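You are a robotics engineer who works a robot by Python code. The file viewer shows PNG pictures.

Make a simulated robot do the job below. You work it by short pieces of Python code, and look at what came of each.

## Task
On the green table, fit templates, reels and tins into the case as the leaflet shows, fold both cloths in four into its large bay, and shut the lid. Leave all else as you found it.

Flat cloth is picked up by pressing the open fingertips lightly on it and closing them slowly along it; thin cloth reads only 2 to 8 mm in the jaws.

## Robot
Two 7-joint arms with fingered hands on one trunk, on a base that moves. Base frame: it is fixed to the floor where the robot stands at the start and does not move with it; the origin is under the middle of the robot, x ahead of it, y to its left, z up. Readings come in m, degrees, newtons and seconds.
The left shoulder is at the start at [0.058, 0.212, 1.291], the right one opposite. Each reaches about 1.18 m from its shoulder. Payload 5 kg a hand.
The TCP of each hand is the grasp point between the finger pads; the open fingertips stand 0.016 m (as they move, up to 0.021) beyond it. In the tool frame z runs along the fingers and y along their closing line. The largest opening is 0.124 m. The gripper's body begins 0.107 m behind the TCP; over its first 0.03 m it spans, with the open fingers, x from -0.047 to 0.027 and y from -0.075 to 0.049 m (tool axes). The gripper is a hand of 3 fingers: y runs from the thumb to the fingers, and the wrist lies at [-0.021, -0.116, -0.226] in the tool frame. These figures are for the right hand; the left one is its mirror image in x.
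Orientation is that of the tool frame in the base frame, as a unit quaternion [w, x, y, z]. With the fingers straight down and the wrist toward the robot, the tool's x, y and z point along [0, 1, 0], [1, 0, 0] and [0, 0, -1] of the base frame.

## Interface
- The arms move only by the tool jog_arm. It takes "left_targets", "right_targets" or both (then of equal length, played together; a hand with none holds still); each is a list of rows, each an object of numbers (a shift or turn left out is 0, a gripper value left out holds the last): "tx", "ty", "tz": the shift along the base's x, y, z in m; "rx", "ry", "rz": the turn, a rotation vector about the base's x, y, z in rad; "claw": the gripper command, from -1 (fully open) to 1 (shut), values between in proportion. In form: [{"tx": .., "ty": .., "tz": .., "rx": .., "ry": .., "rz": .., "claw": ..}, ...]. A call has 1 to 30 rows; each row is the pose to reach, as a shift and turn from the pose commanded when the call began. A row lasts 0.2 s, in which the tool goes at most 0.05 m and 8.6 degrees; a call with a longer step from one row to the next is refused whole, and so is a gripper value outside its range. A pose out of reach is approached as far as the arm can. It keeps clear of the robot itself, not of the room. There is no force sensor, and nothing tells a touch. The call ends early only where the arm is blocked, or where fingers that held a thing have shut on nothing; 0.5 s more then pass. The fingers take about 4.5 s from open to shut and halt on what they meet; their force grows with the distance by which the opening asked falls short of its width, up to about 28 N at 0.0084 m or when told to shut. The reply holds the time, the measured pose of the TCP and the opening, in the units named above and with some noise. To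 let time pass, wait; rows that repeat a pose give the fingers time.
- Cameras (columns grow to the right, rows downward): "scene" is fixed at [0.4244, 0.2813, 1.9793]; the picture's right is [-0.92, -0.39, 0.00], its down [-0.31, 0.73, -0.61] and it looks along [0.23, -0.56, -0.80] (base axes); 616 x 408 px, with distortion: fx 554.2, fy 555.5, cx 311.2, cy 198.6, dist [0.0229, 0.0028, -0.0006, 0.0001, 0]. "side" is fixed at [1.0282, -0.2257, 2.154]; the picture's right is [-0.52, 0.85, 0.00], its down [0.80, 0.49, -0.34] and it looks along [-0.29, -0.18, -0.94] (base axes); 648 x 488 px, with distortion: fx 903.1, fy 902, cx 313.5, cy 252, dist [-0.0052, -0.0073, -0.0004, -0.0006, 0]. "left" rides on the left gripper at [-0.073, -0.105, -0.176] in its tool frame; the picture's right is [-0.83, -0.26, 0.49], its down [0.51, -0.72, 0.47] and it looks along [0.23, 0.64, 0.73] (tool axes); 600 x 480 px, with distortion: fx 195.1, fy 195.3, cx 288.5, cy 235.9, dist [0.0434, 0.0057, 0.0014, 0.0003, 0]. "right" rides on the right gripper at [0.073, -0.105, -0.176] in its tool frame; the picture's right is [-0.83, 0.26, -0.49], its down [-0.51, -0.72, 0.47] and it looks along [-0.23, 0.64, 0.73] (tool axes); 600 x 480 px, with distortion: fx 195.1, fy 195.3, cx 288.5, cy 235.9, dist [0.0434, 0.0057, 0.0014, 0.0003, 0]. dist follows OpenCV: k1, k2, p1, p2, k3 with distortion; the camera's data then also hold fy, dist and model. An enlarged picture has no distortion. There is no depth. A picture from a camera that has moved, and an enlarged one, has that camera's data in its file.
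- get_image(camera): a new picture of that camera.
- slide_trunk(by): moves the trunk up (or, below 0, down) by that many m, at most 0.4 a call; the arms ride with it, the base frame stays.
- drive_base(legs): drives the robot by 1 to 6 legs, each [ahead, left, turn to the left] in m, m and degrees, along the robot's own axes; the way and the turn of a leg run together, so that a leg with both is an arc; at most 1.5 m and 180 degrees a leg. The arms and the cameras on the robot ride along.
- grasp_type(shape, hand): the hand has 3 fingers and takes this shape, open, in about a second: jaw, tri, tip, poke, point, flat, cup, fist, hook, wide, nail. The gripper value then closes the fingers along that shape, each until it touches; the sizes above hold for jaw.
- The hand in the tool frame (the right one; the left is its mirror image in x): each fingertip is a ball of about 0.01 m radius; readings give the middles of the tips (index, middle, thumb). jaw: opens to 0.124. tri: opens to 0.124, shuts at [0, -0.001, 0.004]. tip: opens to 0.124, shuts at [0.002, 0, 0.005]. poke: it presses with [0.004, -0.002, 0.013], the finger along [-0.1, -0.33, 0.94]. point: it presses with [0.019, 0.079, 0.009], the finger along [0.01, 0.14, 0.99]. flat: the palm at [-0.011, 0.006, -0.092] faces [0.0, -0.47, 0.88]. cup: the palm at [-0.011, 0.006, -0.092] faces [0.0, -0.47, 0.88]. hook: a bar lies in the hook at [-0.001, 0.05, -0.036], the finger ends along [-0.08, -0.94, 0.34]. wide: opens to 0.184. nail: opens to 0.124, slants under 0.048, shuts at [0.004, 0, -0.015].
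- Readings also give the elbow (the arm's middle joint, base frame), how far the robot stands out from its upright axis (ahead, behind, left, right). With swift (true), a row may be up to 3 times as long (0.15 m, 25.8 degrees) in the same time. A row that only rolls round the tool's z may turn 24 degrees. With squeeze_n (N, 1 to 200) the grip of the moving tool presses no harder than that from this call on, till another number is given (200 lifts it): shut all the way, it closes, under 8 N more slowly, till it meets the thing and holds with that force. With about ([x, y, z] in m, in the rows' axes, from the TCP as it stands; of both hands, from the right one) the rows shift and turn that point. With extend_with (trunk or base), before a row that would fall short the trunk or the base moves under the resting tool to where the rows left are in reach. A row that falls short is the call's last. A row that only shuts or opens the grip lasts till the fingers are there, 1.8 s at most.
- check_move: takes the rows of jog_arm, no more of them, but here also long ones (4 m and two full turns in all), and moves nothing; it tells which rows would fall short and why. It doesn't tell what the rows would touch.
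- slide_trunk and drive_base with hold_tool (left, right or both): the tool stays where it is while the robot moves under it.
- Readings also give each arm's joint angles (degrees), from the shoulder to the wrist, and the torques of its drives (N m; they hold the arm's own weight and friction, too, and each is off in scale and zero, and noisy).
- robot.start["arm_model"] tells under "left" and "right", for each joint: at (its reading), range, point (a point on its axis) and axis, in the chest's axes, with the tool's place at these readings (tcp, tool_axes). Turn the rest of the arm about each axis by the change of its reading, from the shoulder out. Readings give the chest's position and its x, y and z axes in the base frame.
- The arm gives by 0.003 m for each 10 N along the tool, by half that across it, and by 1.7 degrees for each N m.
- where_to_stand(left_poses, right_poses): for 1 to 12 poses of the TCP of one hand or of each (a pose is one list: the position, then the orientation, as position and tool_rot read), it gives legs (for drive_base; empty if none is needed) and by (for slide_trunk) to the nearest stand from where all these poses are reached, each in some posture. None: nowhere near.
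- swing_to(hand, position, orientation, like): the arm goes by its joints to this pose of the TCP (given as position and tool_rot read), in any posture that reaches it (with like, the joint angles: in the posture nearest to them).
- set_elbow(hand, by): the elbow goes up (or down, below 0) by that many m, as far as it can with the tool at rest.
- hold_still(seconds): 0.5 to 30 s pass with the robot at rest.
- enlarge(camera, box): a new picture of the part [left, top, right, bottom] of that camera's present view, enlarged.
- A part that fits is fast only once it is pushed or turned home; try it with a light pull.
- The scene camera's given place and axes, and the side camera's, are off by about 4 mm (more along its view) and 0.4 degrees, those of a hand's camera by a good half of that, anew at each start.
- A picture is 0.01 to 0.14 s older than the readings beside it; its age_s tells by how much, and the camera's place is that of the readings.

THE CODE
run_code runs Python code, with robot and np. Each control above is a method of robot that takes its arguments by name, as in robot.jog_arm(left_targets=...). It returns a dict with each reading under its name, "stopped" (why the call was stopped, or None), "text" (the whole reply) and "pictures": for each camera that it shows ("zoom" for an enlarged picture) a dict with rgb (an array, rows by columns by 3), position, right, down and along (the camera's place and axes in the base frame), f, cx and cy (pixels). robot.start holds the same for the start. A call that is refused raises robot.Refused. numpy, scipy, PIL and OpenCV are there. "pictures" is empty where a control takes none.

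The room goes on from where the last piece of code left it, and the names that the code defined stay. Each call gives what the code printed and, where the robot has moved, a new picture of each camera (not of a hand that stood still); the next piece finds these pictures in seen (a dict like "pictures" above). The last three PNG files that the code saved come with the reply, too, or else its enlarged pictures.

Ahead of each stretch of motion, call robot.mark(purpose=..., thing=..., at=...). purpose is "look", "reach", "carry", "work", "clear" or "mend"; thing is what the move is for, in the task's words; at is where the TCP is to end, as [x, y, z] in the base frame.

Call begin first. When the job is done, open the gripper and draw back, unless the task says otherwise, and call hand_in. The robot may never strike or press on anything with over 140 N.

Request:
begin()

```text
The code runs in /workdir/runs/start0.
t: 0.0
left_position: [0.8315, -0.1135, 1.117]
left_tool_rot: [-0.001, 0.71, 0.705, -0.001]
left_opening: 0.1235
left_shape: jaw
left_fingertips: [[-0.0088, 0.071, 0.0037], [0.0161, 0.0711, 0.0057], [0.0005, -0.072, 0.0017]]
left_joint angles: [106.0, 14.6, -74.9, 85.0, 48.8, -87.9, 65.2]
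left_joint torques: [33.65, -3.79, 15.95, 0.21, -1.21, 0.91, 0.47]
left_elbow: [0.5281, 0.298, 1.2499]
right_position: [0.4746, -0.5056, 1.1046]
right_tool_rot: [-0.002, 0.708, 0.706, 0.004]
right_opening: 0.1235
right_shape: jaw
right_fingertips: [[0.0089, 0.0711, 0.004], [-0.0153, 0.0716, 0.0051], [0.0, -0.0717, 0.0017]]
right_joint angles: [27.6, 141.0, -38.4, 132.4, 82.5, -5.1, 45.6]
right_joint torques: [11.01, 24.49, 8.63, -7.21, 0.24, 0.84, -0.03]
right_elbow: [0.0519, -0.5301, 1.6499]
trunk travel left (down, up): [-0.481, 0.083]
robot x, y, heading: [-0.0028, 0.0001, -0.1]
stands out: [0.93, 0.26, 0.38, 0.65]
chest position: [0.0391, 0.0002, 1.2989]
chest axes: [[0.9259, 0.0, -0.3779], [0.0, 1.0, 0.0], [0.3779, 0.0, 0.9259]]
at 0 s; pictures: scene, right, left, side
```

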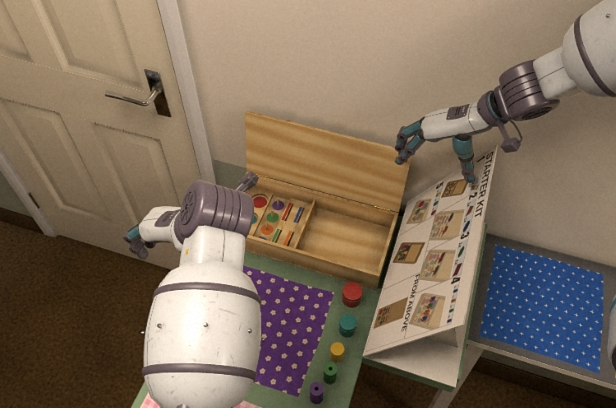

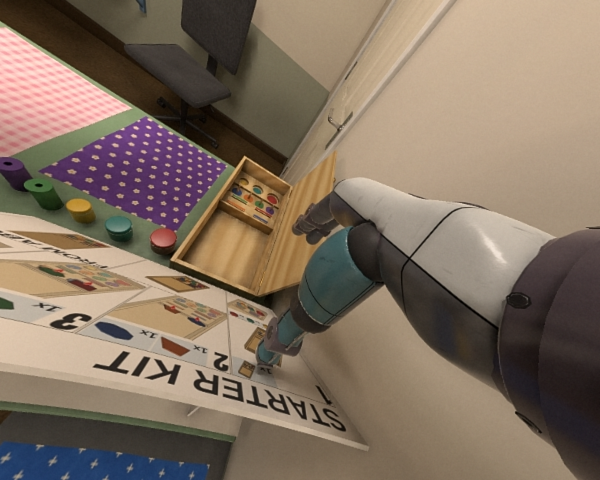

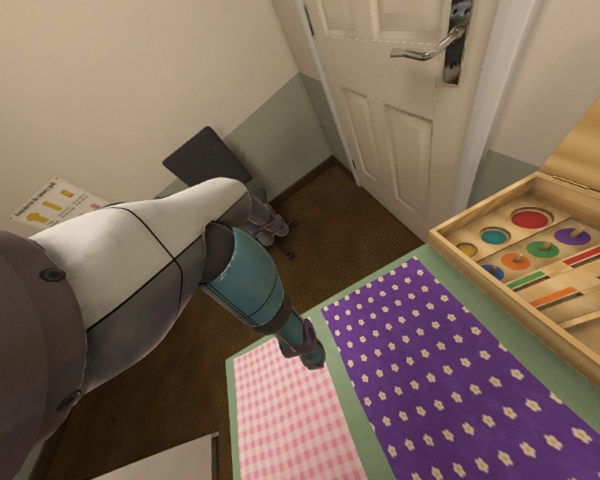

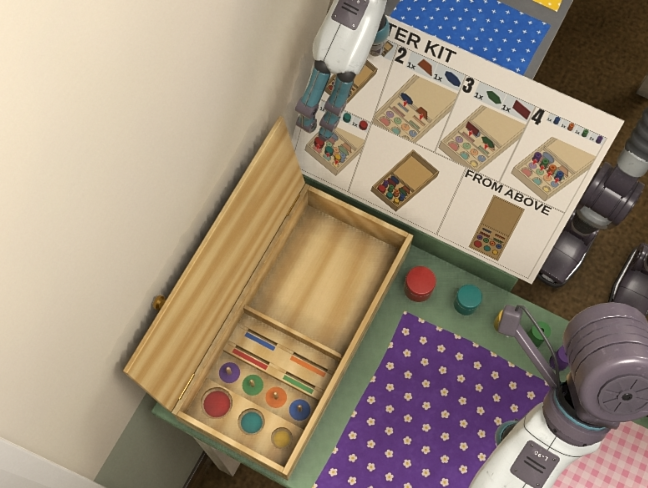

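```python
import numpy as np
from PIL import Image
print(robot.start.keys())
print(robot.start['arm_model'])
for k,v in robot.start['pictures'].items():
    print(k,{a:(b if a!='rgb' else b.shape) for a,b in v.items()})
a=robot.enlarge(camera='side',box=[370,20,630,215])
b=robot.enlarge(camera='side',box=[290,100,560,290])
c=robot.enlarge(camera='side',box=[160,290,380,480])
print(a['pictures']['zoom']['rgb'].shape, {x:y for x,y in a['pictures']['zoom'].items() if x!='rgb'})
```

```text
dict_keys(['stopped', 'text', 't', 'left_position', 'left_tool_rot', 'left_opening', 'left_shape', 'left_fingertips', 'left_joint angles', 'left_joint torques', 'left_elbow', 'right_position', 'right_tool_rot', 'right_opening', 'right_shape', 'right_fingertips', 'right_joint angles', 'right_joint torques', 'right_elbow', 'trunk travel left (down, up)', 'robot x, y, heading', 'stands out', 'chest position', 'chest axes', 'pictures', 'arm_model'])
{'left': {'at': [105.99, 14.55, -74.94, 85.01, 48.76, -87.89, 65.19], 'range': [[-66.0, 170.0], [-23.0, 147.0], [-147.0, 147.0], [2.0, 144.0], [-164.0, 164.0], [-115.0, 115.0], [-172.0, 172.0]], 'point': [[0.02, 0.128, 0.0], [0.02, 0.2117, 0.0], [0.1535, 0.2478, 0.0383], [0.4709, 0.2984, 0.1389], [0.5379, 0.1818, 0.1953], [0.6106, -0.0913, 0.297], [0.6577, -0.0915, 0.2687]], 'axis': [[0.0, -1.0, 0.0], [-0.2755, 0.0, 0.9613], [-0.9305, -0.2512, -0.2666], [0.3287, -0.2515, -0.9103], [-0.2419, 0.9093, -0.3386], [-0.4698, -0.4151, -0.7791], [-0.8573, 0.0041, 0.5148]], 'slides': [False, False, False, False, False, False, False], 'tcp': [0.8023, -0.1134, 0.1313], 'tool_axes': [[0.006, 1.0, 0.0022], [0.927, -0.0064, 0.3749], [0.3749, -0.0002, -0.9271]]}, 'right': {'at': [27.58, 141.01, -38.42, 132.42, 82.51, -5.06, 45.65], 'range': [[-66.0, 170.0], [-23.0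, 147.0], [-147.0, 147.0], [2.0, 144.0], [-164.0, 164.0], [-115.0, 115.0], [-172.0, 172.0]], 'point': [[0.02, -0.1279, 0.0], [0.02, -0.2117, 0.0], [-0.0317, -0.302, 0.0989], [-0.1207, -0.5301, 0.3301], [0.0166, -0.5489, 0.2848], [0.2835, -0.5285, 0.1489], [0.3309, -0.5282, 0.1209]], 'axis': [[0.0, -1.0, 0.0], [-0.8863, 0.0, -0.463], [-0.3599, -0.6292, 0.6889], [0.3225, 0.6089, 0.7247], [0.8891, 0.068, -0.4527], [0.3642, -0.7042, 0.6095], [0.8611, 0.0053, -0.5084]], 'slides': [False, False, False, False, False, False, False], 'tcp': [0.4766, -0.5055, -0.0152], 'tool_axes': [[-0.0009, 1.0, 0.009], [0.9243, -0.0026, 0.3817], [0.3818, 0.0086, -0.9242]]}}
scene {'position': array([0.4244, 0.2813, 1.9793]), 'right': array([-0.9223, -0.3864,  0.    ]), 'down': array([-0.3075,  0.734 , -0.6056]), 'along': array([ 0.234 , -0.5586, -0.7958]), 'f': 554.2, 'cx': 311.2, 'cy': 198.6, 'fy': 555.5, 'dist': array([ 0.0229,  0.0028, -0.0006,  0.0001,  0.    ]), 'model': 'radial', 'age_s': 0.094, 'rgb': (408, 616, 3)}
right {'position': array([ 0.3682, -0.433 ,  1.2815]), 'right': array([ 0.2575, -0.8351,  0.4862]), 'down': array([-0.7208, -0.5011, -0.4791]), 'along': array([ 0.6436, -0.2271, -0.7309]), 'f': 195.1, 'cx': 288.5, 'cy': 235.9, 'fy': 195.3, 'dist': array([0.0434, 0.0057, 0.0014, 0.0003, 0.    ]), 'model': 'radial', 'age_s': 0.034, 'rgb': (480, 600, 3)}
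left {'position': array([ 0.7269, -0.1848,  1.2942]), 'right': array([-0.2685, -0.8284, -0.4916]), 'down': array([-0.7197,  0.5118, -0.4692]), 'along': array([ 0.6403,  0.2278, -0.7336]), 'f': 195.1, 'cx': 288.5, 'cy': 235.9, 'fy': 195.3, 'dist': array([0.0434, 0.0057, 0.0014, 0.0003, 0.    ]), 'model': 'radial', 'age_s': 0.046, 'rgb': (480, 600, 3)}
side {'position': array([ 1.0282, -0.2257,  2.154 ]), 'right': array([-0.5228,  0.8525,  0.    ]), 'down': array([ 0.8006,  0.491 , -0.3434]), 'along': array([-0.2928, -0.1795, -0.9392]), 'f': 903.1, 'cx': 313.5, 'cy': 252.0, 'fy': 902.0, 'dist': array([-0.0052, -0.0073, -0.0004, -0.0006,  0.    ]), 'model': 'radial', 'age_s': 0.067, 'rgb': (488, 648, 3)}
(488, 648, 3) {'position': array([ 1.0282, -0.2257,  2.154 ]), 'right': array([-0.5228,  0.8525,  0.    ]), 'down': array([ 0.8006,  0.491 , -0.3434]), 'along': array([-0.2928, -0.1795, -0.9392]), 'f': 2246.3, 'cx': -140.6, 'cy': 578.9, 'age_s': 0.067}
at 0 s; pictures: 002_zoom.png, 003_zoom.png, 004_zoom.png
```

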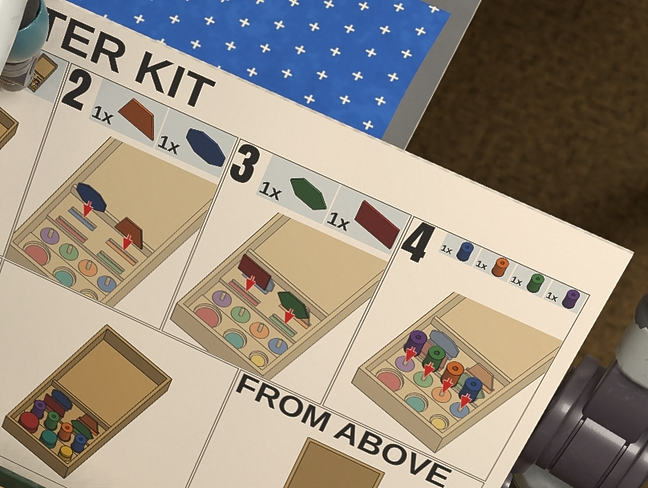

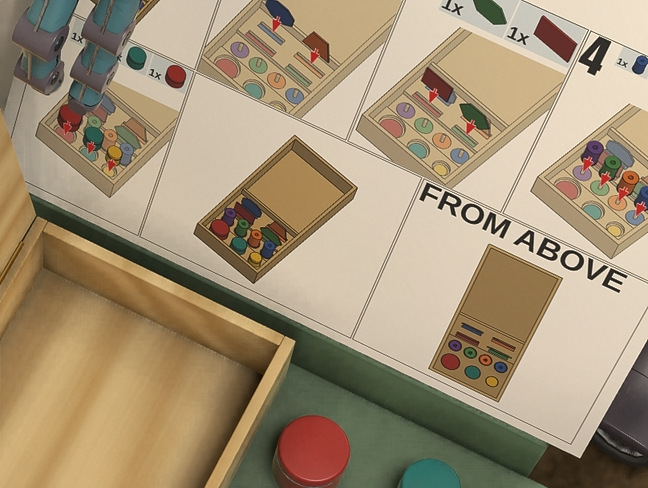

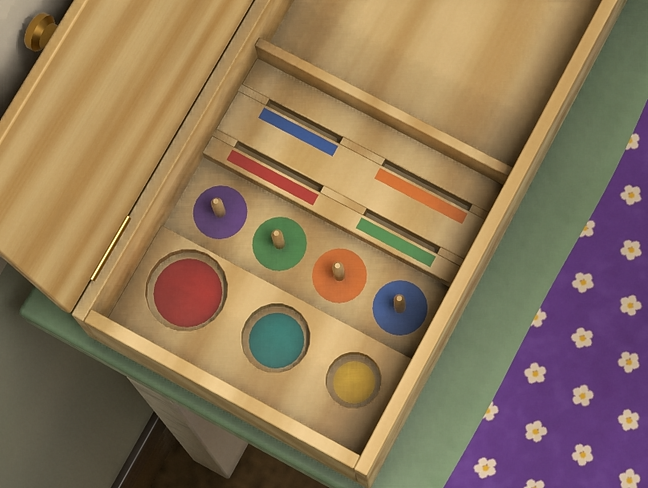

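```python
a=robot.enlarge(camera='scene',box=[360,140,510,370])
b=robot.enlarge(camera='scene',box=[230,250,400,408])
c=robot.enlarge(camera='right',box=[0,100,260,310])
```

```text
at 0 s; pictures: 005_zoom.png, 006_zoom.png, 007_zoom.png
```

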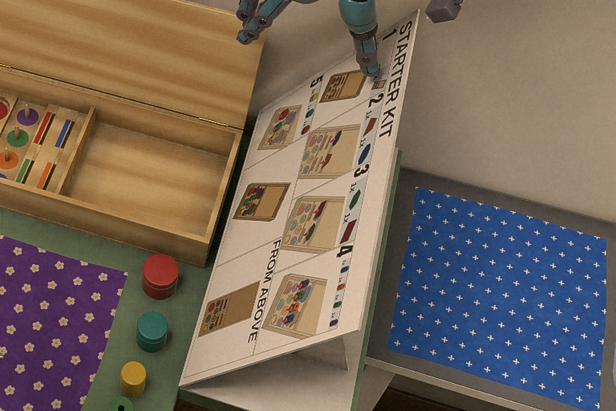

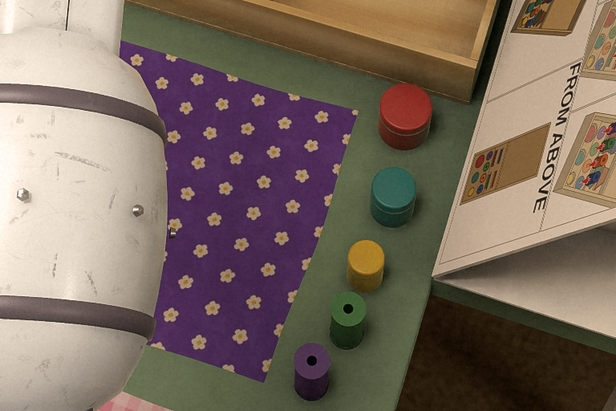

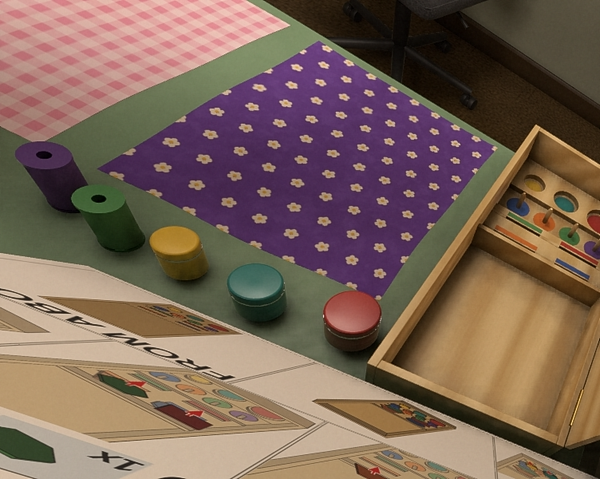

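```python
a=robot.enlarge(camera='left',box=[200,230,600,480])
b=robot.enlarge(camera='side',box=[390,240,648,488])
c=robot.enlarge(camera='right',box=[0,200,380,480])
```

```text
at 0 s; pictures: 008_zoom.png, 009_zoom.png, 010_zoom.png
```

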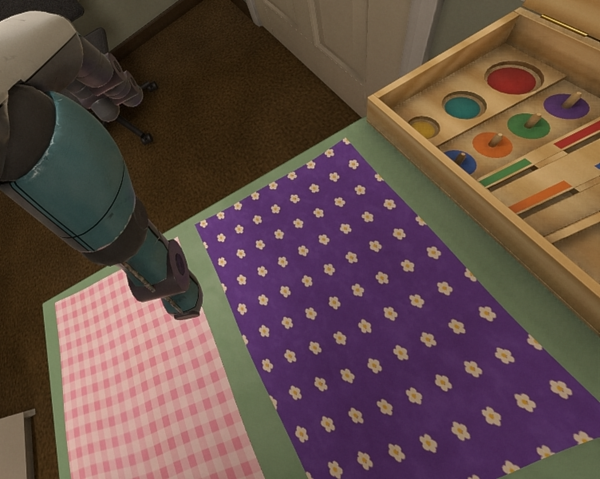

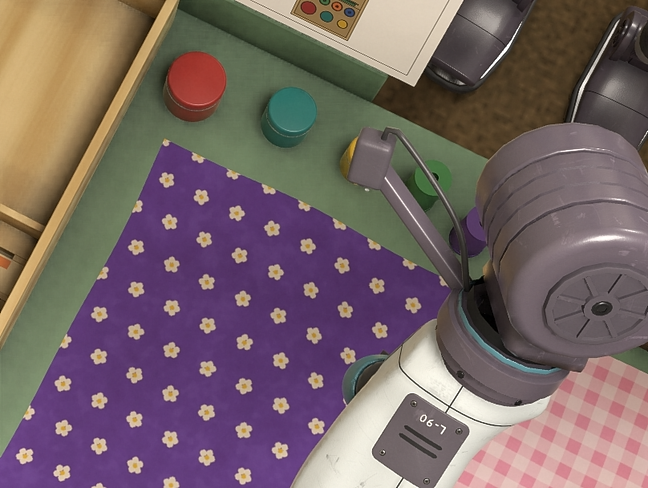

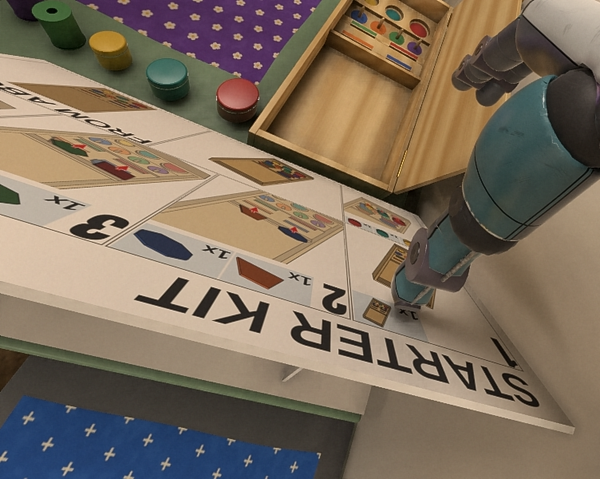

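```python
import cv2
from scipy.spatial.transform import Rotation as R
def ray(p,u,v):
    f=p['f']; fy=p.get('fy',f)
    if 'dist' in p and p['dist'] is not None:
        K=np.array([[f,0,p['cx']],[0,fy,p['cy']],[0,0,1]])
        x,y=cv2.undistortPointsIter(np.array([[[u,v]]],float),K,np.array(p['dist'],float),None,None,(cv2.TERM_CRITERIA_COUNT|cv2.TERM_CRITERIA_EPS,100,1e-10))[0,0]
    else:
        x=(u-p['cx'])/f; y=(v-p['cy'])/fy
    d=np.array(p['along'])+x*np.array(p['right'])+y*np.array(p['down'])
    return np.array(p['position'],float),d/np.linalg.norm(d)
def onz(p,u,v,z):
    o,d=ray(p,u,v); return o+d*(z-o[2])/d[2]
def tri(*obs):
    A=np.zeros((3,3));b=np.zeros(3);rs=[]
    for p,u,v in obs:
        o,d=ray(p,u,v);M=np.eye(3)-np.outer(d,d);A+=M;b+=M@o;rs.append((o,M))
    X=np.linalg.solve(A,b)
    return X,[round(float(np.linalg.norm(M@(X-o))),4) for o,M in rs]
def proj(p,X):
    X=np.atleast_2d(np.array(X,float))-np.array(p['position'])
    z=X@np.array(p['along']);x=X@np.array(p['right'])/z;y=X@np.array(p['down'])/z
    if 'dist' in p and p['dist'] is not None:
        k1,k2,p1,p2,k3=p['dist'];r2=x*x+y*y;g=1+k1*r2+k2*r2*r2+k3*r2**3
        x,y=x*g+2*p1*x*y+p2*(r2+2*x*x),y*g+p1*(r2+2*y*y)+2*p2*x*y
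    return np.stack([p['f']*x+p['cx'],p.get('fy',p['f'])*y+p['cy']],-1)
def ortho(p,x0,x1,y0,y1,z,res=0.001,grid=0.05,name=None):
    # top view: image up = +x, image left = +y
    xs=np.arange(x1,x0,-res);ys=np.arange(y1,y0,-res)
    XX,YY=np.meshgrid(xs,ys,indexing='ij')
    P=np.stack([XX.ravel(),YY.ravel(),np.full(XX.size,z)],-1)
    uv=proj(p,P).astype(np.float32)
    bad=((P-np.array(p['position']))@np.array(p['along']))<0.02
    uv[bad]=-100
    im=cv2.remap(p['rgb'],uv[:,0].reshape(XX.shape),uv[:,1].reshape(XX.shape),cv2.INTER_CUBIC)
    im=np.ascontiguousarray(im)
    if grid:
        ov=im.copy()
        for x in np.arange(np.ceil(x0/grid)*grid,x1,grid):
            r=int(round((x1-x)/res));cv2.line(ov,(0,r),(im.shape[1],r),(0,255,255),1);cv2.putText(im,'%.2f'%x,(2,r-2),0,0.4,(255,255,0),1);cv2.putText(ov,'%.2f'%x,(2,r-2),0,0.4,(255,255,0),1)
        for y in np.arange(np.ceil(y0/grid)*grid,y1,grid):
            c=int(round((y1-y)/res));cv2.line(ov,(c,0),(c,im.shape[0]),(0,255,255),1);cv2.putText(im,'%.2f'%y,(c+2,12),0,0.4,(255,255,0),1);cv2.putText(ov,'%.2f'%y,(c+2,12),0,0.4,(255,255,0),1)
        im=cv2.addWeighted(im,0.65,ov,0.35,0)
    if name: Image.fromarray(im).save(name)
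    return im
def zoom(cam,box):
    return robot.enlarge(camera=cam,box=[int(x) for x in box])['pictures']['zoom']
np.set_printoptions(precision=4,suppress=True,linewidth=150)
S0=robot.start['pictures']
sc,sd,lc,rc=S0['scene'],S0['side'],S0['left'],S0['right']
print('purple corner near case/robot',tri((sc,334,292),(sd,405,311)))
print('red tin top',tri((sc,352.5,290),(sd,421,280),(rc,163,235)))
print('case near corner top',tri((sc,380,278),(sd,412,235),(rc,171,261)))
print('case far corner',tri((sd,286,477),(lc,429,231),(rc,245,156)))
```

```text
purple corner near case/robot (array([ 0.6145, -0.3118,  0.7987]), [0.0003, 0.0003])
red tin top (array([ 0.5714, -0.309 ,  0.8468]), [0.0019, 0.0038, 0.0032])
case near corner top (array([ 0.5222, -0.3554,  0.8623]), [0.0024, 0.003, 0.0023])
case far corner (array([ 0.9251, -0.3311,  0.8677]), [0.0065, 0.0099, 0.0049])
at 0 s; pictures: none, as the robot has not moved
```

```python
ortho(sd,0.2,1.1,-0.8,0.3,0.80,0.0012,name='o1.png')
ortho(lc,0.3,1.2,-0.6,0.6,0.80,0.0012,name='o2.png')
ortho(rc,0.2,1.2,-0.8,0.6,0.80,0.0014,name='o3.png');
```

```text
at 0 s; pictures: o1.png, o2.png, o3.png
```

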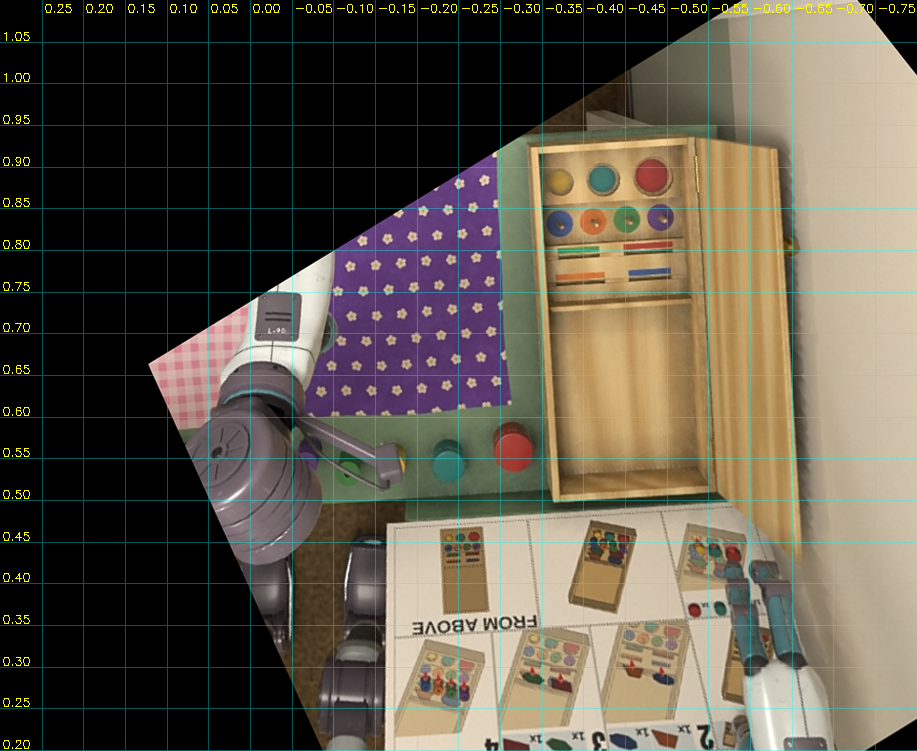

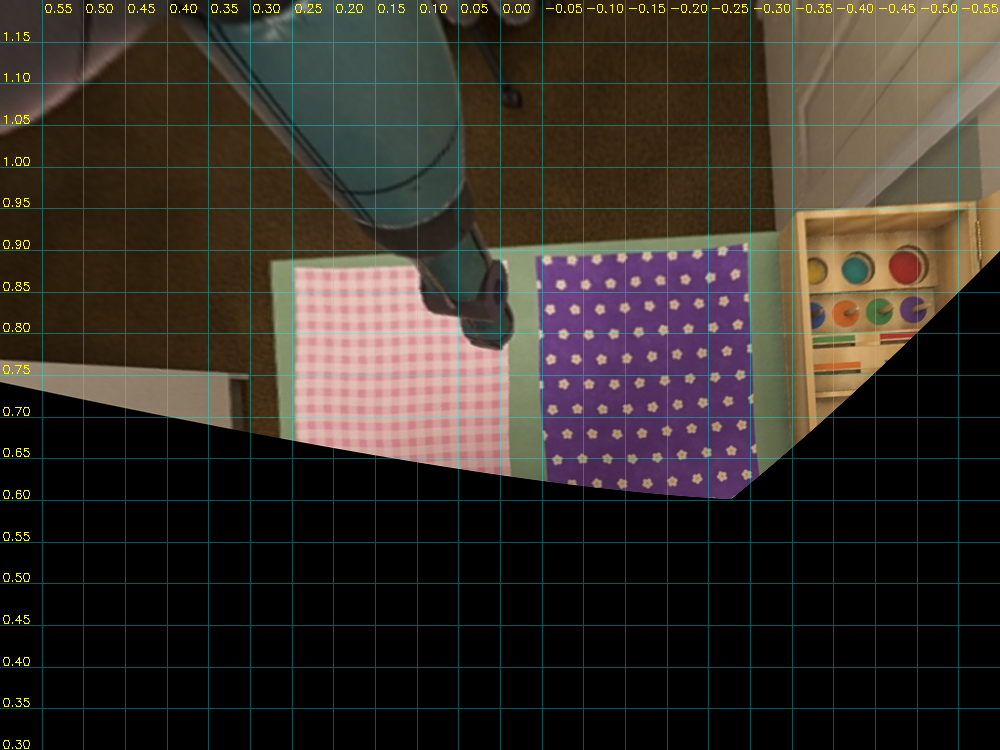

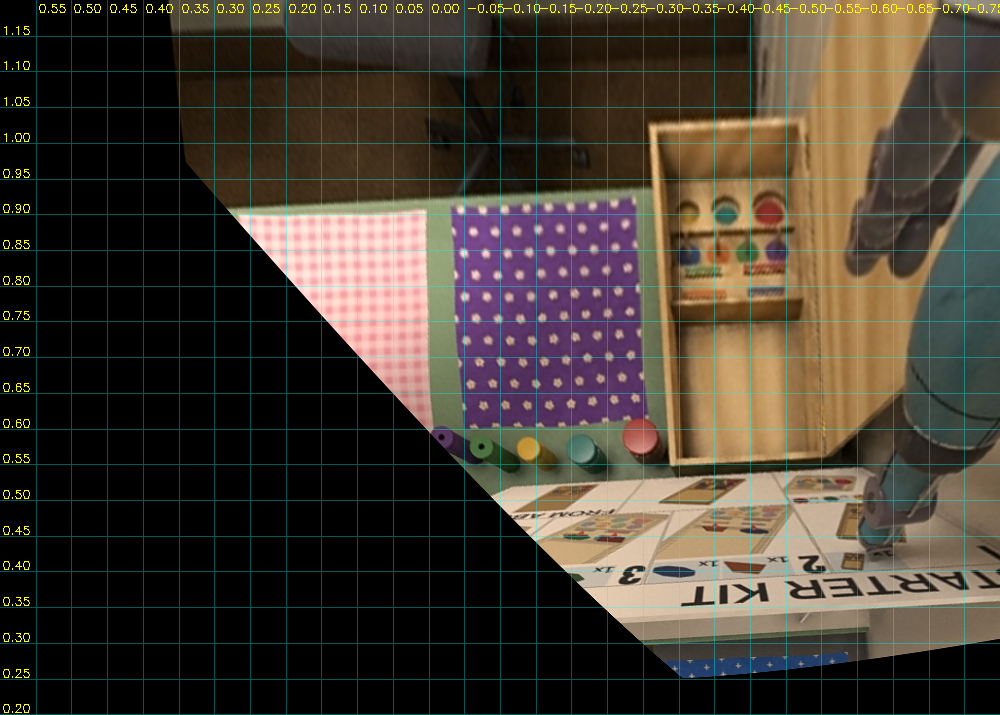

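```python
from scipy.spatial.transform import Slerp
def q2R(q): return R.from_quat([q[1],q[2],q[3],q[0]])
def R2q(r):
    q=r.as_quat(); return [float(q[3]),float(q[0]),float(q[1]),float(q[2])]
R0=R.from_matrix(np.array([[0,1,0],[1,0,0],[0,0,-1]]).T)
def ori(yaw=0,pitch=0,roll=0):
    # yaw about base z; pitch about tool x (base y before the yaw; + leans finger tips toward -x); roll about base x
    return R.from_euler('z',yaw,degrees=True)*R.from_euler('y',pitch,degrees=True)*R.from_euler('x',roll,degrees=True)*R0
cmd={h:[np.array(robot.start[h+'_position'],float),q2R(robot.start[h+'_tool_rot']),-1.0] for h in('left','right')}
last=robot.start
def claw(w,full=0.124): return float(np.clip(1-2*w/full,-1,1))
def path(h,wps,step=0.04,astep=7.0,start=None):
    # wps: list of dict(p,r,c,step,n); returns absolute poses
    p0,r0,c0=start if start is not None else cmd[h]
    out=[]
    for w in wps:
        p1=np.array(w.get('p',p0),float); r1=w.get('r',r0); c1=w.get('c',c0)
        d=np.linalg.norm(p1-p0); a=np.degrees((r1*r0.inv()).magnitude())
        n=max(1,int(np.ceil(d/w.get('step',step)-1e-6)),int(np.ceil(a/w.get('astep',astep)-1e-6)),w.get('n',1))
        rv=(r1*r0.inv()).as_rotvec()
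        for i in range(1,n+1):
            t=i/n
            out.append([p0+(p1-p0)*t,R.from_rotvec(rv*t)*r0,c1])
        p0,r0,c0=p1,r1,c1
    return out
def rows(h,poses):
    p0,r0,_=cmd[h];o=[]
    for p,r,c in poses:
        d=p-p0;v=(r*r0.inv()).as_rotvec()
        o.append(dict(tx=float(d[0]),ty=float(d[1]),tz=float(d[2]),rx=float(v[0]),ry=float(v[1]),rz=float(v[2]),claw=float(c)))
    return o
def show(res,hs=('left','right')):
    for h in hs:
        e=np.array(res[h+'_position'])-cmd[h][0]
        ea=np.degrees((q2R(res[h+'_tool_rot'])*cmd[h][1].inv()).as_rotvec())
        print(h,'pos',np.array(res[h+'_position']),'err',e,'rot err',ea.round(1),'open',res[h+'_opening'],'elbow',res[h+'_elbow'],'q',res[h+'_joint angles'])
    print('t',res['t'],'stopped',res['stopped'])
def play(L=None,Rr=None,quiet=False,**kw):
    global last
    n=max(len(L) if L else 0,len(Rr) if Rr else 0)
    if L: L=L+[L[-1]]*(n-len(L))
    if Rr: Rr=Rr+[Rr[-1]]*(n-len(Rr))
    for i in range(0,n,30):
        a={}
        if L: a['left_targets']=rows('left',L[i:i+30])
        if Rr: a['right_targets']=rows('right',Rr[i:i+30])
        res=robot.jog_arm(**a,**kw); last=res
        if L: cmd['left']=list(L[i:i+30][-1])
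        if Rr: cmd['right']=list(Rr[i:i+30][-1])
        if res['stopped']:
            print('STOPPED',res['stopped']);print(res['text']);break
    if not quiet: show(res,[h for h,x in(('left',L),('right',Rr)) if x])
    return res
def check(L=None,Rr=None):
    a={}
    def sub(x):
        if len(x)<=30: return x
        idx=np.linspace(0,len(x)-1,30).round().astype(int); return [x[i] for i in idx]
    if L: a['left_targets']=rows('left',sub(L))
    if Rr: a['right_targets']=rows('right',sub(Rr))
    r=robot.check_move(**a); print(r['text']); return r
L=path('left',[dict(p=[0.52,0.22,1.06],r=ori(0))],step=0.045)
r=check(L); print(r.keys())
```

```text
left hand would fall short: row 11 (row 11: joint 4 at its end (1 is at the shoulder); short by 0.01 m and 0.0 degrees; the last pose is in reach with the trunk moved by 0.05 m; with extend_with the robot looks for a place from which the rows are in reach)
left fingertips at the last pose, as now bent (base frame): [[0.591, 0.211, 1.056], [0.591, 0.236, 1.055], [0.448, 0.22, 1.058]]
dict_keys(['stopped', 'text', 'left hand would fall short', 'left fingertips at the last pose, as now bent (base frame)', 'pictures'])
at 0 s; pictures: scene, side
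```

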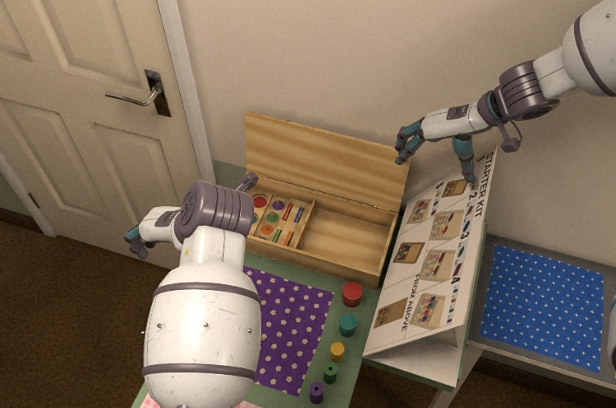

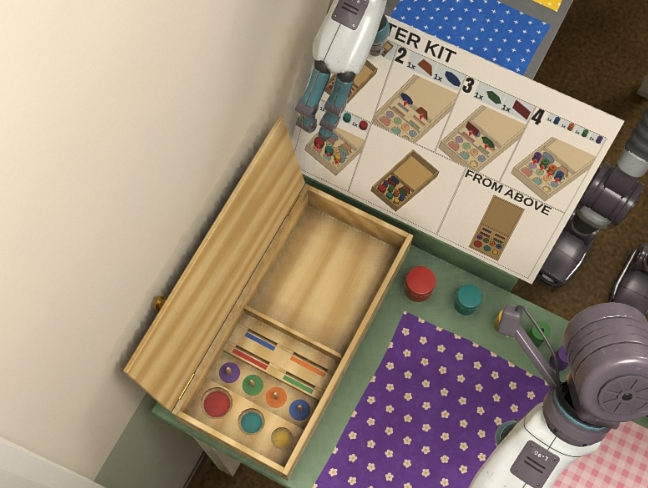

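```python
L=path('left',[dict(p=[0.565,0.25,1.04],r=ori(0))],step=0.045)
r=check(L)
if 'would fall short: row' not in r['text']:
    robot.mark(purpose='look',thing='templates and reels',at=[0.565,0.25,1.04])
    res=play(L); print(res['text'])
```

```text
every row is in reach
left fingertips at the last pose, as now bent (base frame): [[0.636, 0.241, 1.036], [0.636, 0.266, 1.035], [0.493, 0.25, 1.038]]
left pos [0.5646 0.251  1.0404] err [-0.0004  0.001   0.0004] rot err [-0.   0.2  0.2] open 0.1235 elbow [0.2302, 0.6559, 1.2359] q [90.7, 72.0, -70.3, 138.2, 51.3, -78.9, 67.1]
t 3.5 stopped None
t: 3.5
left_position: [0.5646, 0.251, 1.0404]
left_tool_rot: [-0.001, 0.706, 0.708, -0.001]
left_opening: 0.1235
left_shape: jaw
left_fingertips: [[-0.0088, 0.071, 0.0037], [0.0161, 0.0711, 0.0057], [0.0005, -0.072, 0.0017]]
left_joint angles: [90.7, 72.0, -70.3, 138.2, 51.3, -78.9, 67.1]
left_joint torques: [16.99, 2.82, 14.06, -1.39, -1.2, 0.79, 0.57]
left_elbow: [0.2302, 0.6559, 1.2359]
right_position: [0.4748, -0.5058, 1.1044]
right_tool_rot: [-0.002, 0.708, 0.706, 0.004]
right_opening: 0.1235
right_shape: jaw
right_fingertips: [[0.0089, 0.0711, 0.004], [-0.0153, 0.0716, 0.0051], [0.0, -0.0717, 0.0017]]
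right_joint angles: [27.5, 141.1, -38.4, 132.4, 82.4, -4.9, 45.8]
right_joint torques: [10.3, 25.79, 8.77, -7.06, 0.29, 0.86, -0.04]
right_elbow: [0.0532, -0.53, 1.6508]
left joints allow a turn about the tool's z of: [240.0, -90.0]
trunk travel left (down, up): [-0.481, 0.083]
robot x, y, heading: [-0.0028, 0.0001, -0.1]
stands out: [0.66, 0.26, 0.74, 0.65]
chest position: [0.0393, -0.0001, 1.2989]
chest axes: [[0.9258, 0.0001, -0.378], [0.0, 1.0, 0.0002], [0.378, -0.0002, 0.9258]]
at 4 s; pictures: scene, left, side
```

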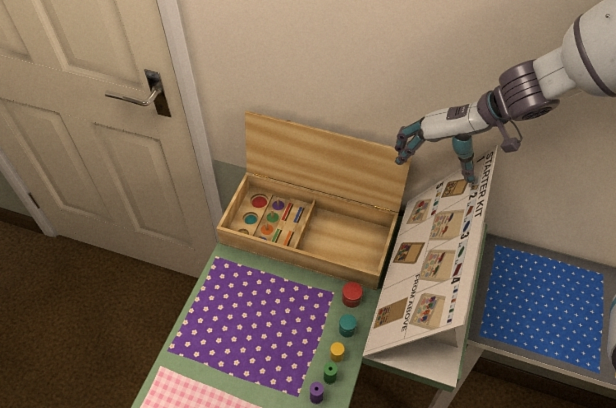

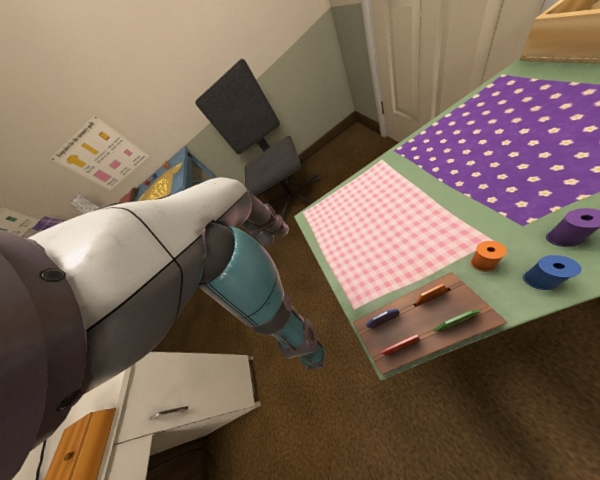

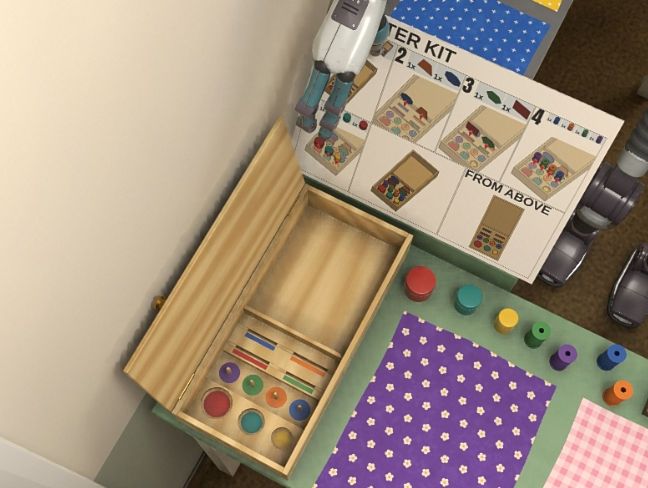

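```python
S1=dict(seen)
zl1=zoom('left',[345,255,515,391])
Image.fromarray(cv2.resize(zl1['rgb'],None,fx=1.6,fy=1.6,interpolation=cv2.INTER_CUBIC)).save('a.png')
ortho(S1['left'],0.45,0.70,-0.1,0.32,0.80,0.0005,name='o2.png')
zl2=zoom('side',[520,310,648,420])
Image.fromarray(zl2['rgb']).save('b.png')
```

```text
at 4 s; pictures: a.png, o2.png, b.png
```

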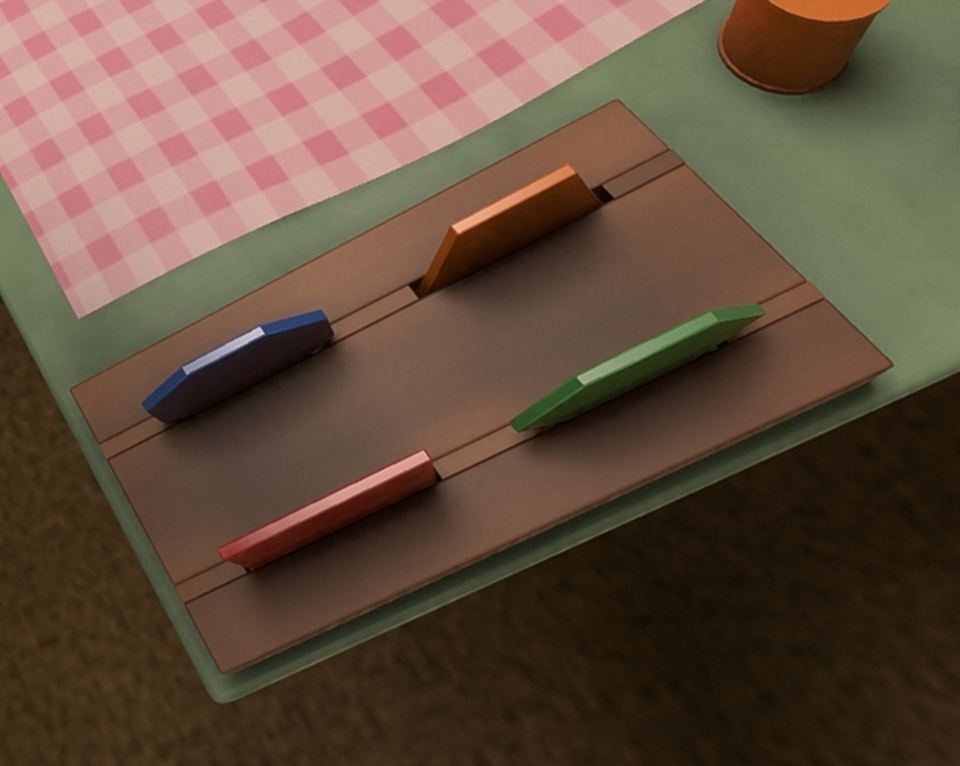

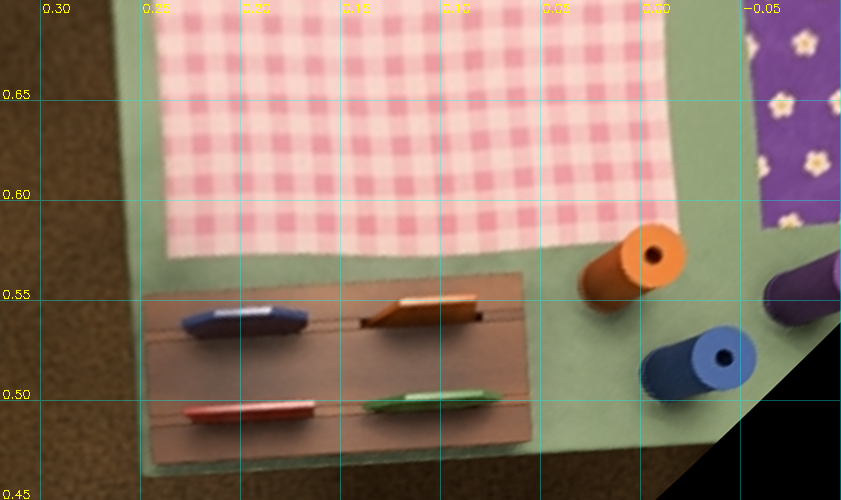

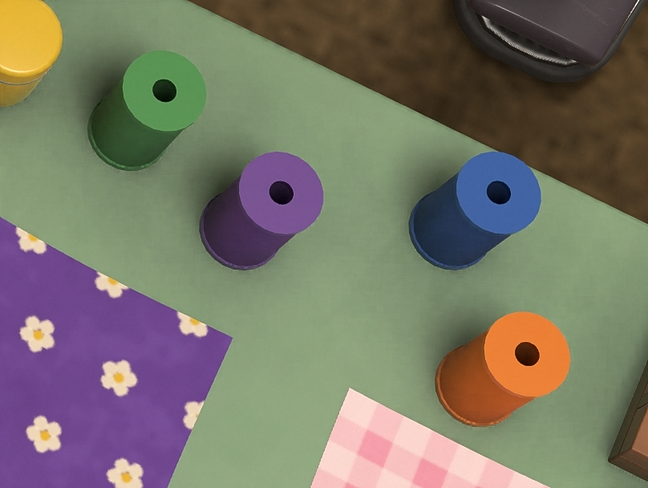

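```python
import time,datetime
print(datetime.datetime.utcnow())
def mosaic(cam,box,k=5):
    # sharp undistorted picture of box (px of the plain view) at about k times
    W,H={'side':(648,488),'scene':(616,408),'left':(600,480),'right':(600,480)}[cam]
    tw,th=int(W/k),int(H/k)
    nx=max(1,int(np.ceil((box[2]-box[0]-6)/(tw-6))));ny=max(1,int(np.ceil((box[3]-box[1]-6)/(th-6))))
    tiles=[]
    for j in range(ny):
        for i in range(nx):
            x=int(min(max(0,box[0]+i*(tw-6)),W-tw));y=int(min(max(0,box[1]+j*(th-6)),H-th))
            tiles.append(zoom(cam,[x,y,x+tw,y+th]))
    f=np.median([t['f'] for t in tiles])
    xs=[];ys=[]
    for t in tiles:
        h,w=t['rgb'].shape[:2]
        xs+=[(0-t['cx'])/t['f'],(w-1-t['cx'])/t['f']];ys+=[(0-t['cy'])/t['f'],(h-1-t['cy'])/t['f']]
    cx=-min(xs)*f;cy=-min(ys)*f;w=int(max(xs)*f+cx)+1;h=int(max(ys)*f+cy)+1
    acc=np.zeros((h,w,3),np.float32);wt=np.zeros((h,w),np.float32)
    for t in tiles:
        s=f/t['f'];M=np.array([[s,0,cx-s*t['cx']],[0,s,cy-s*t['cy']]])
        hh,ww=t['rgb'].shape[:2]
        m=np.minimum.outer(np.minimum(np.arange(hh),np.arange(hh)[::-1]),np.minimum(np.arange(ww),np.arange(ww)[::-1])).astype(np.float32)
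        m=np.clip(m-1,0,12)+1e-4
        a=cv2.warpAffine(t['rgb'].astype(np.float32),M,(w,h),flags=cv2.INTER_CUBIC,borderMode=cv2.BORDER_REPLICATE);mm=cv2.warpAffine(m,M,(w,h))
        acc+=a*mm[...,None];wt+=mm
    o={k_:np.mean([np.array(t[k_],float) for t in tiles],0) for k_ in('position','right','down','along')}
    o.update(f=f,cx=cx,cy=cy,rgb=np.clip(acc/np.maximum(wt,1e-6)[...,None],0,255).astype(np.uint8),cam=cam)
    return o
t0=time.time()
Msd=mosaic('side',[120,110,648,488],5)
print(time.time()-t0,Msd['rgb'].shape)
Msc=mosaic('scene',[135,105,420,408],5)
Mlc=mosaic('left',[290,0,600,390],4)
print(time.time()-t0,Msc['rgb'].shape,Mlc['rgb'].shape)
for n,m in(('Msd',Msd),('Msc',Msc),('Mlc',Mlc)): Image.fromarray(m['rgb']).save(n+'.png')
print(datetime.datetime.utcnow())
```

```text
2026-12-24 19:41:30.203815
15.485021829605103 (1901, 2651, 3)
27.23854374885559 (1522, 1789, 3) (1829, 1190, 3)
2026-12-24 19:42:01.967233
at 4 s; pictures: Msc.png, Mlc.png
```

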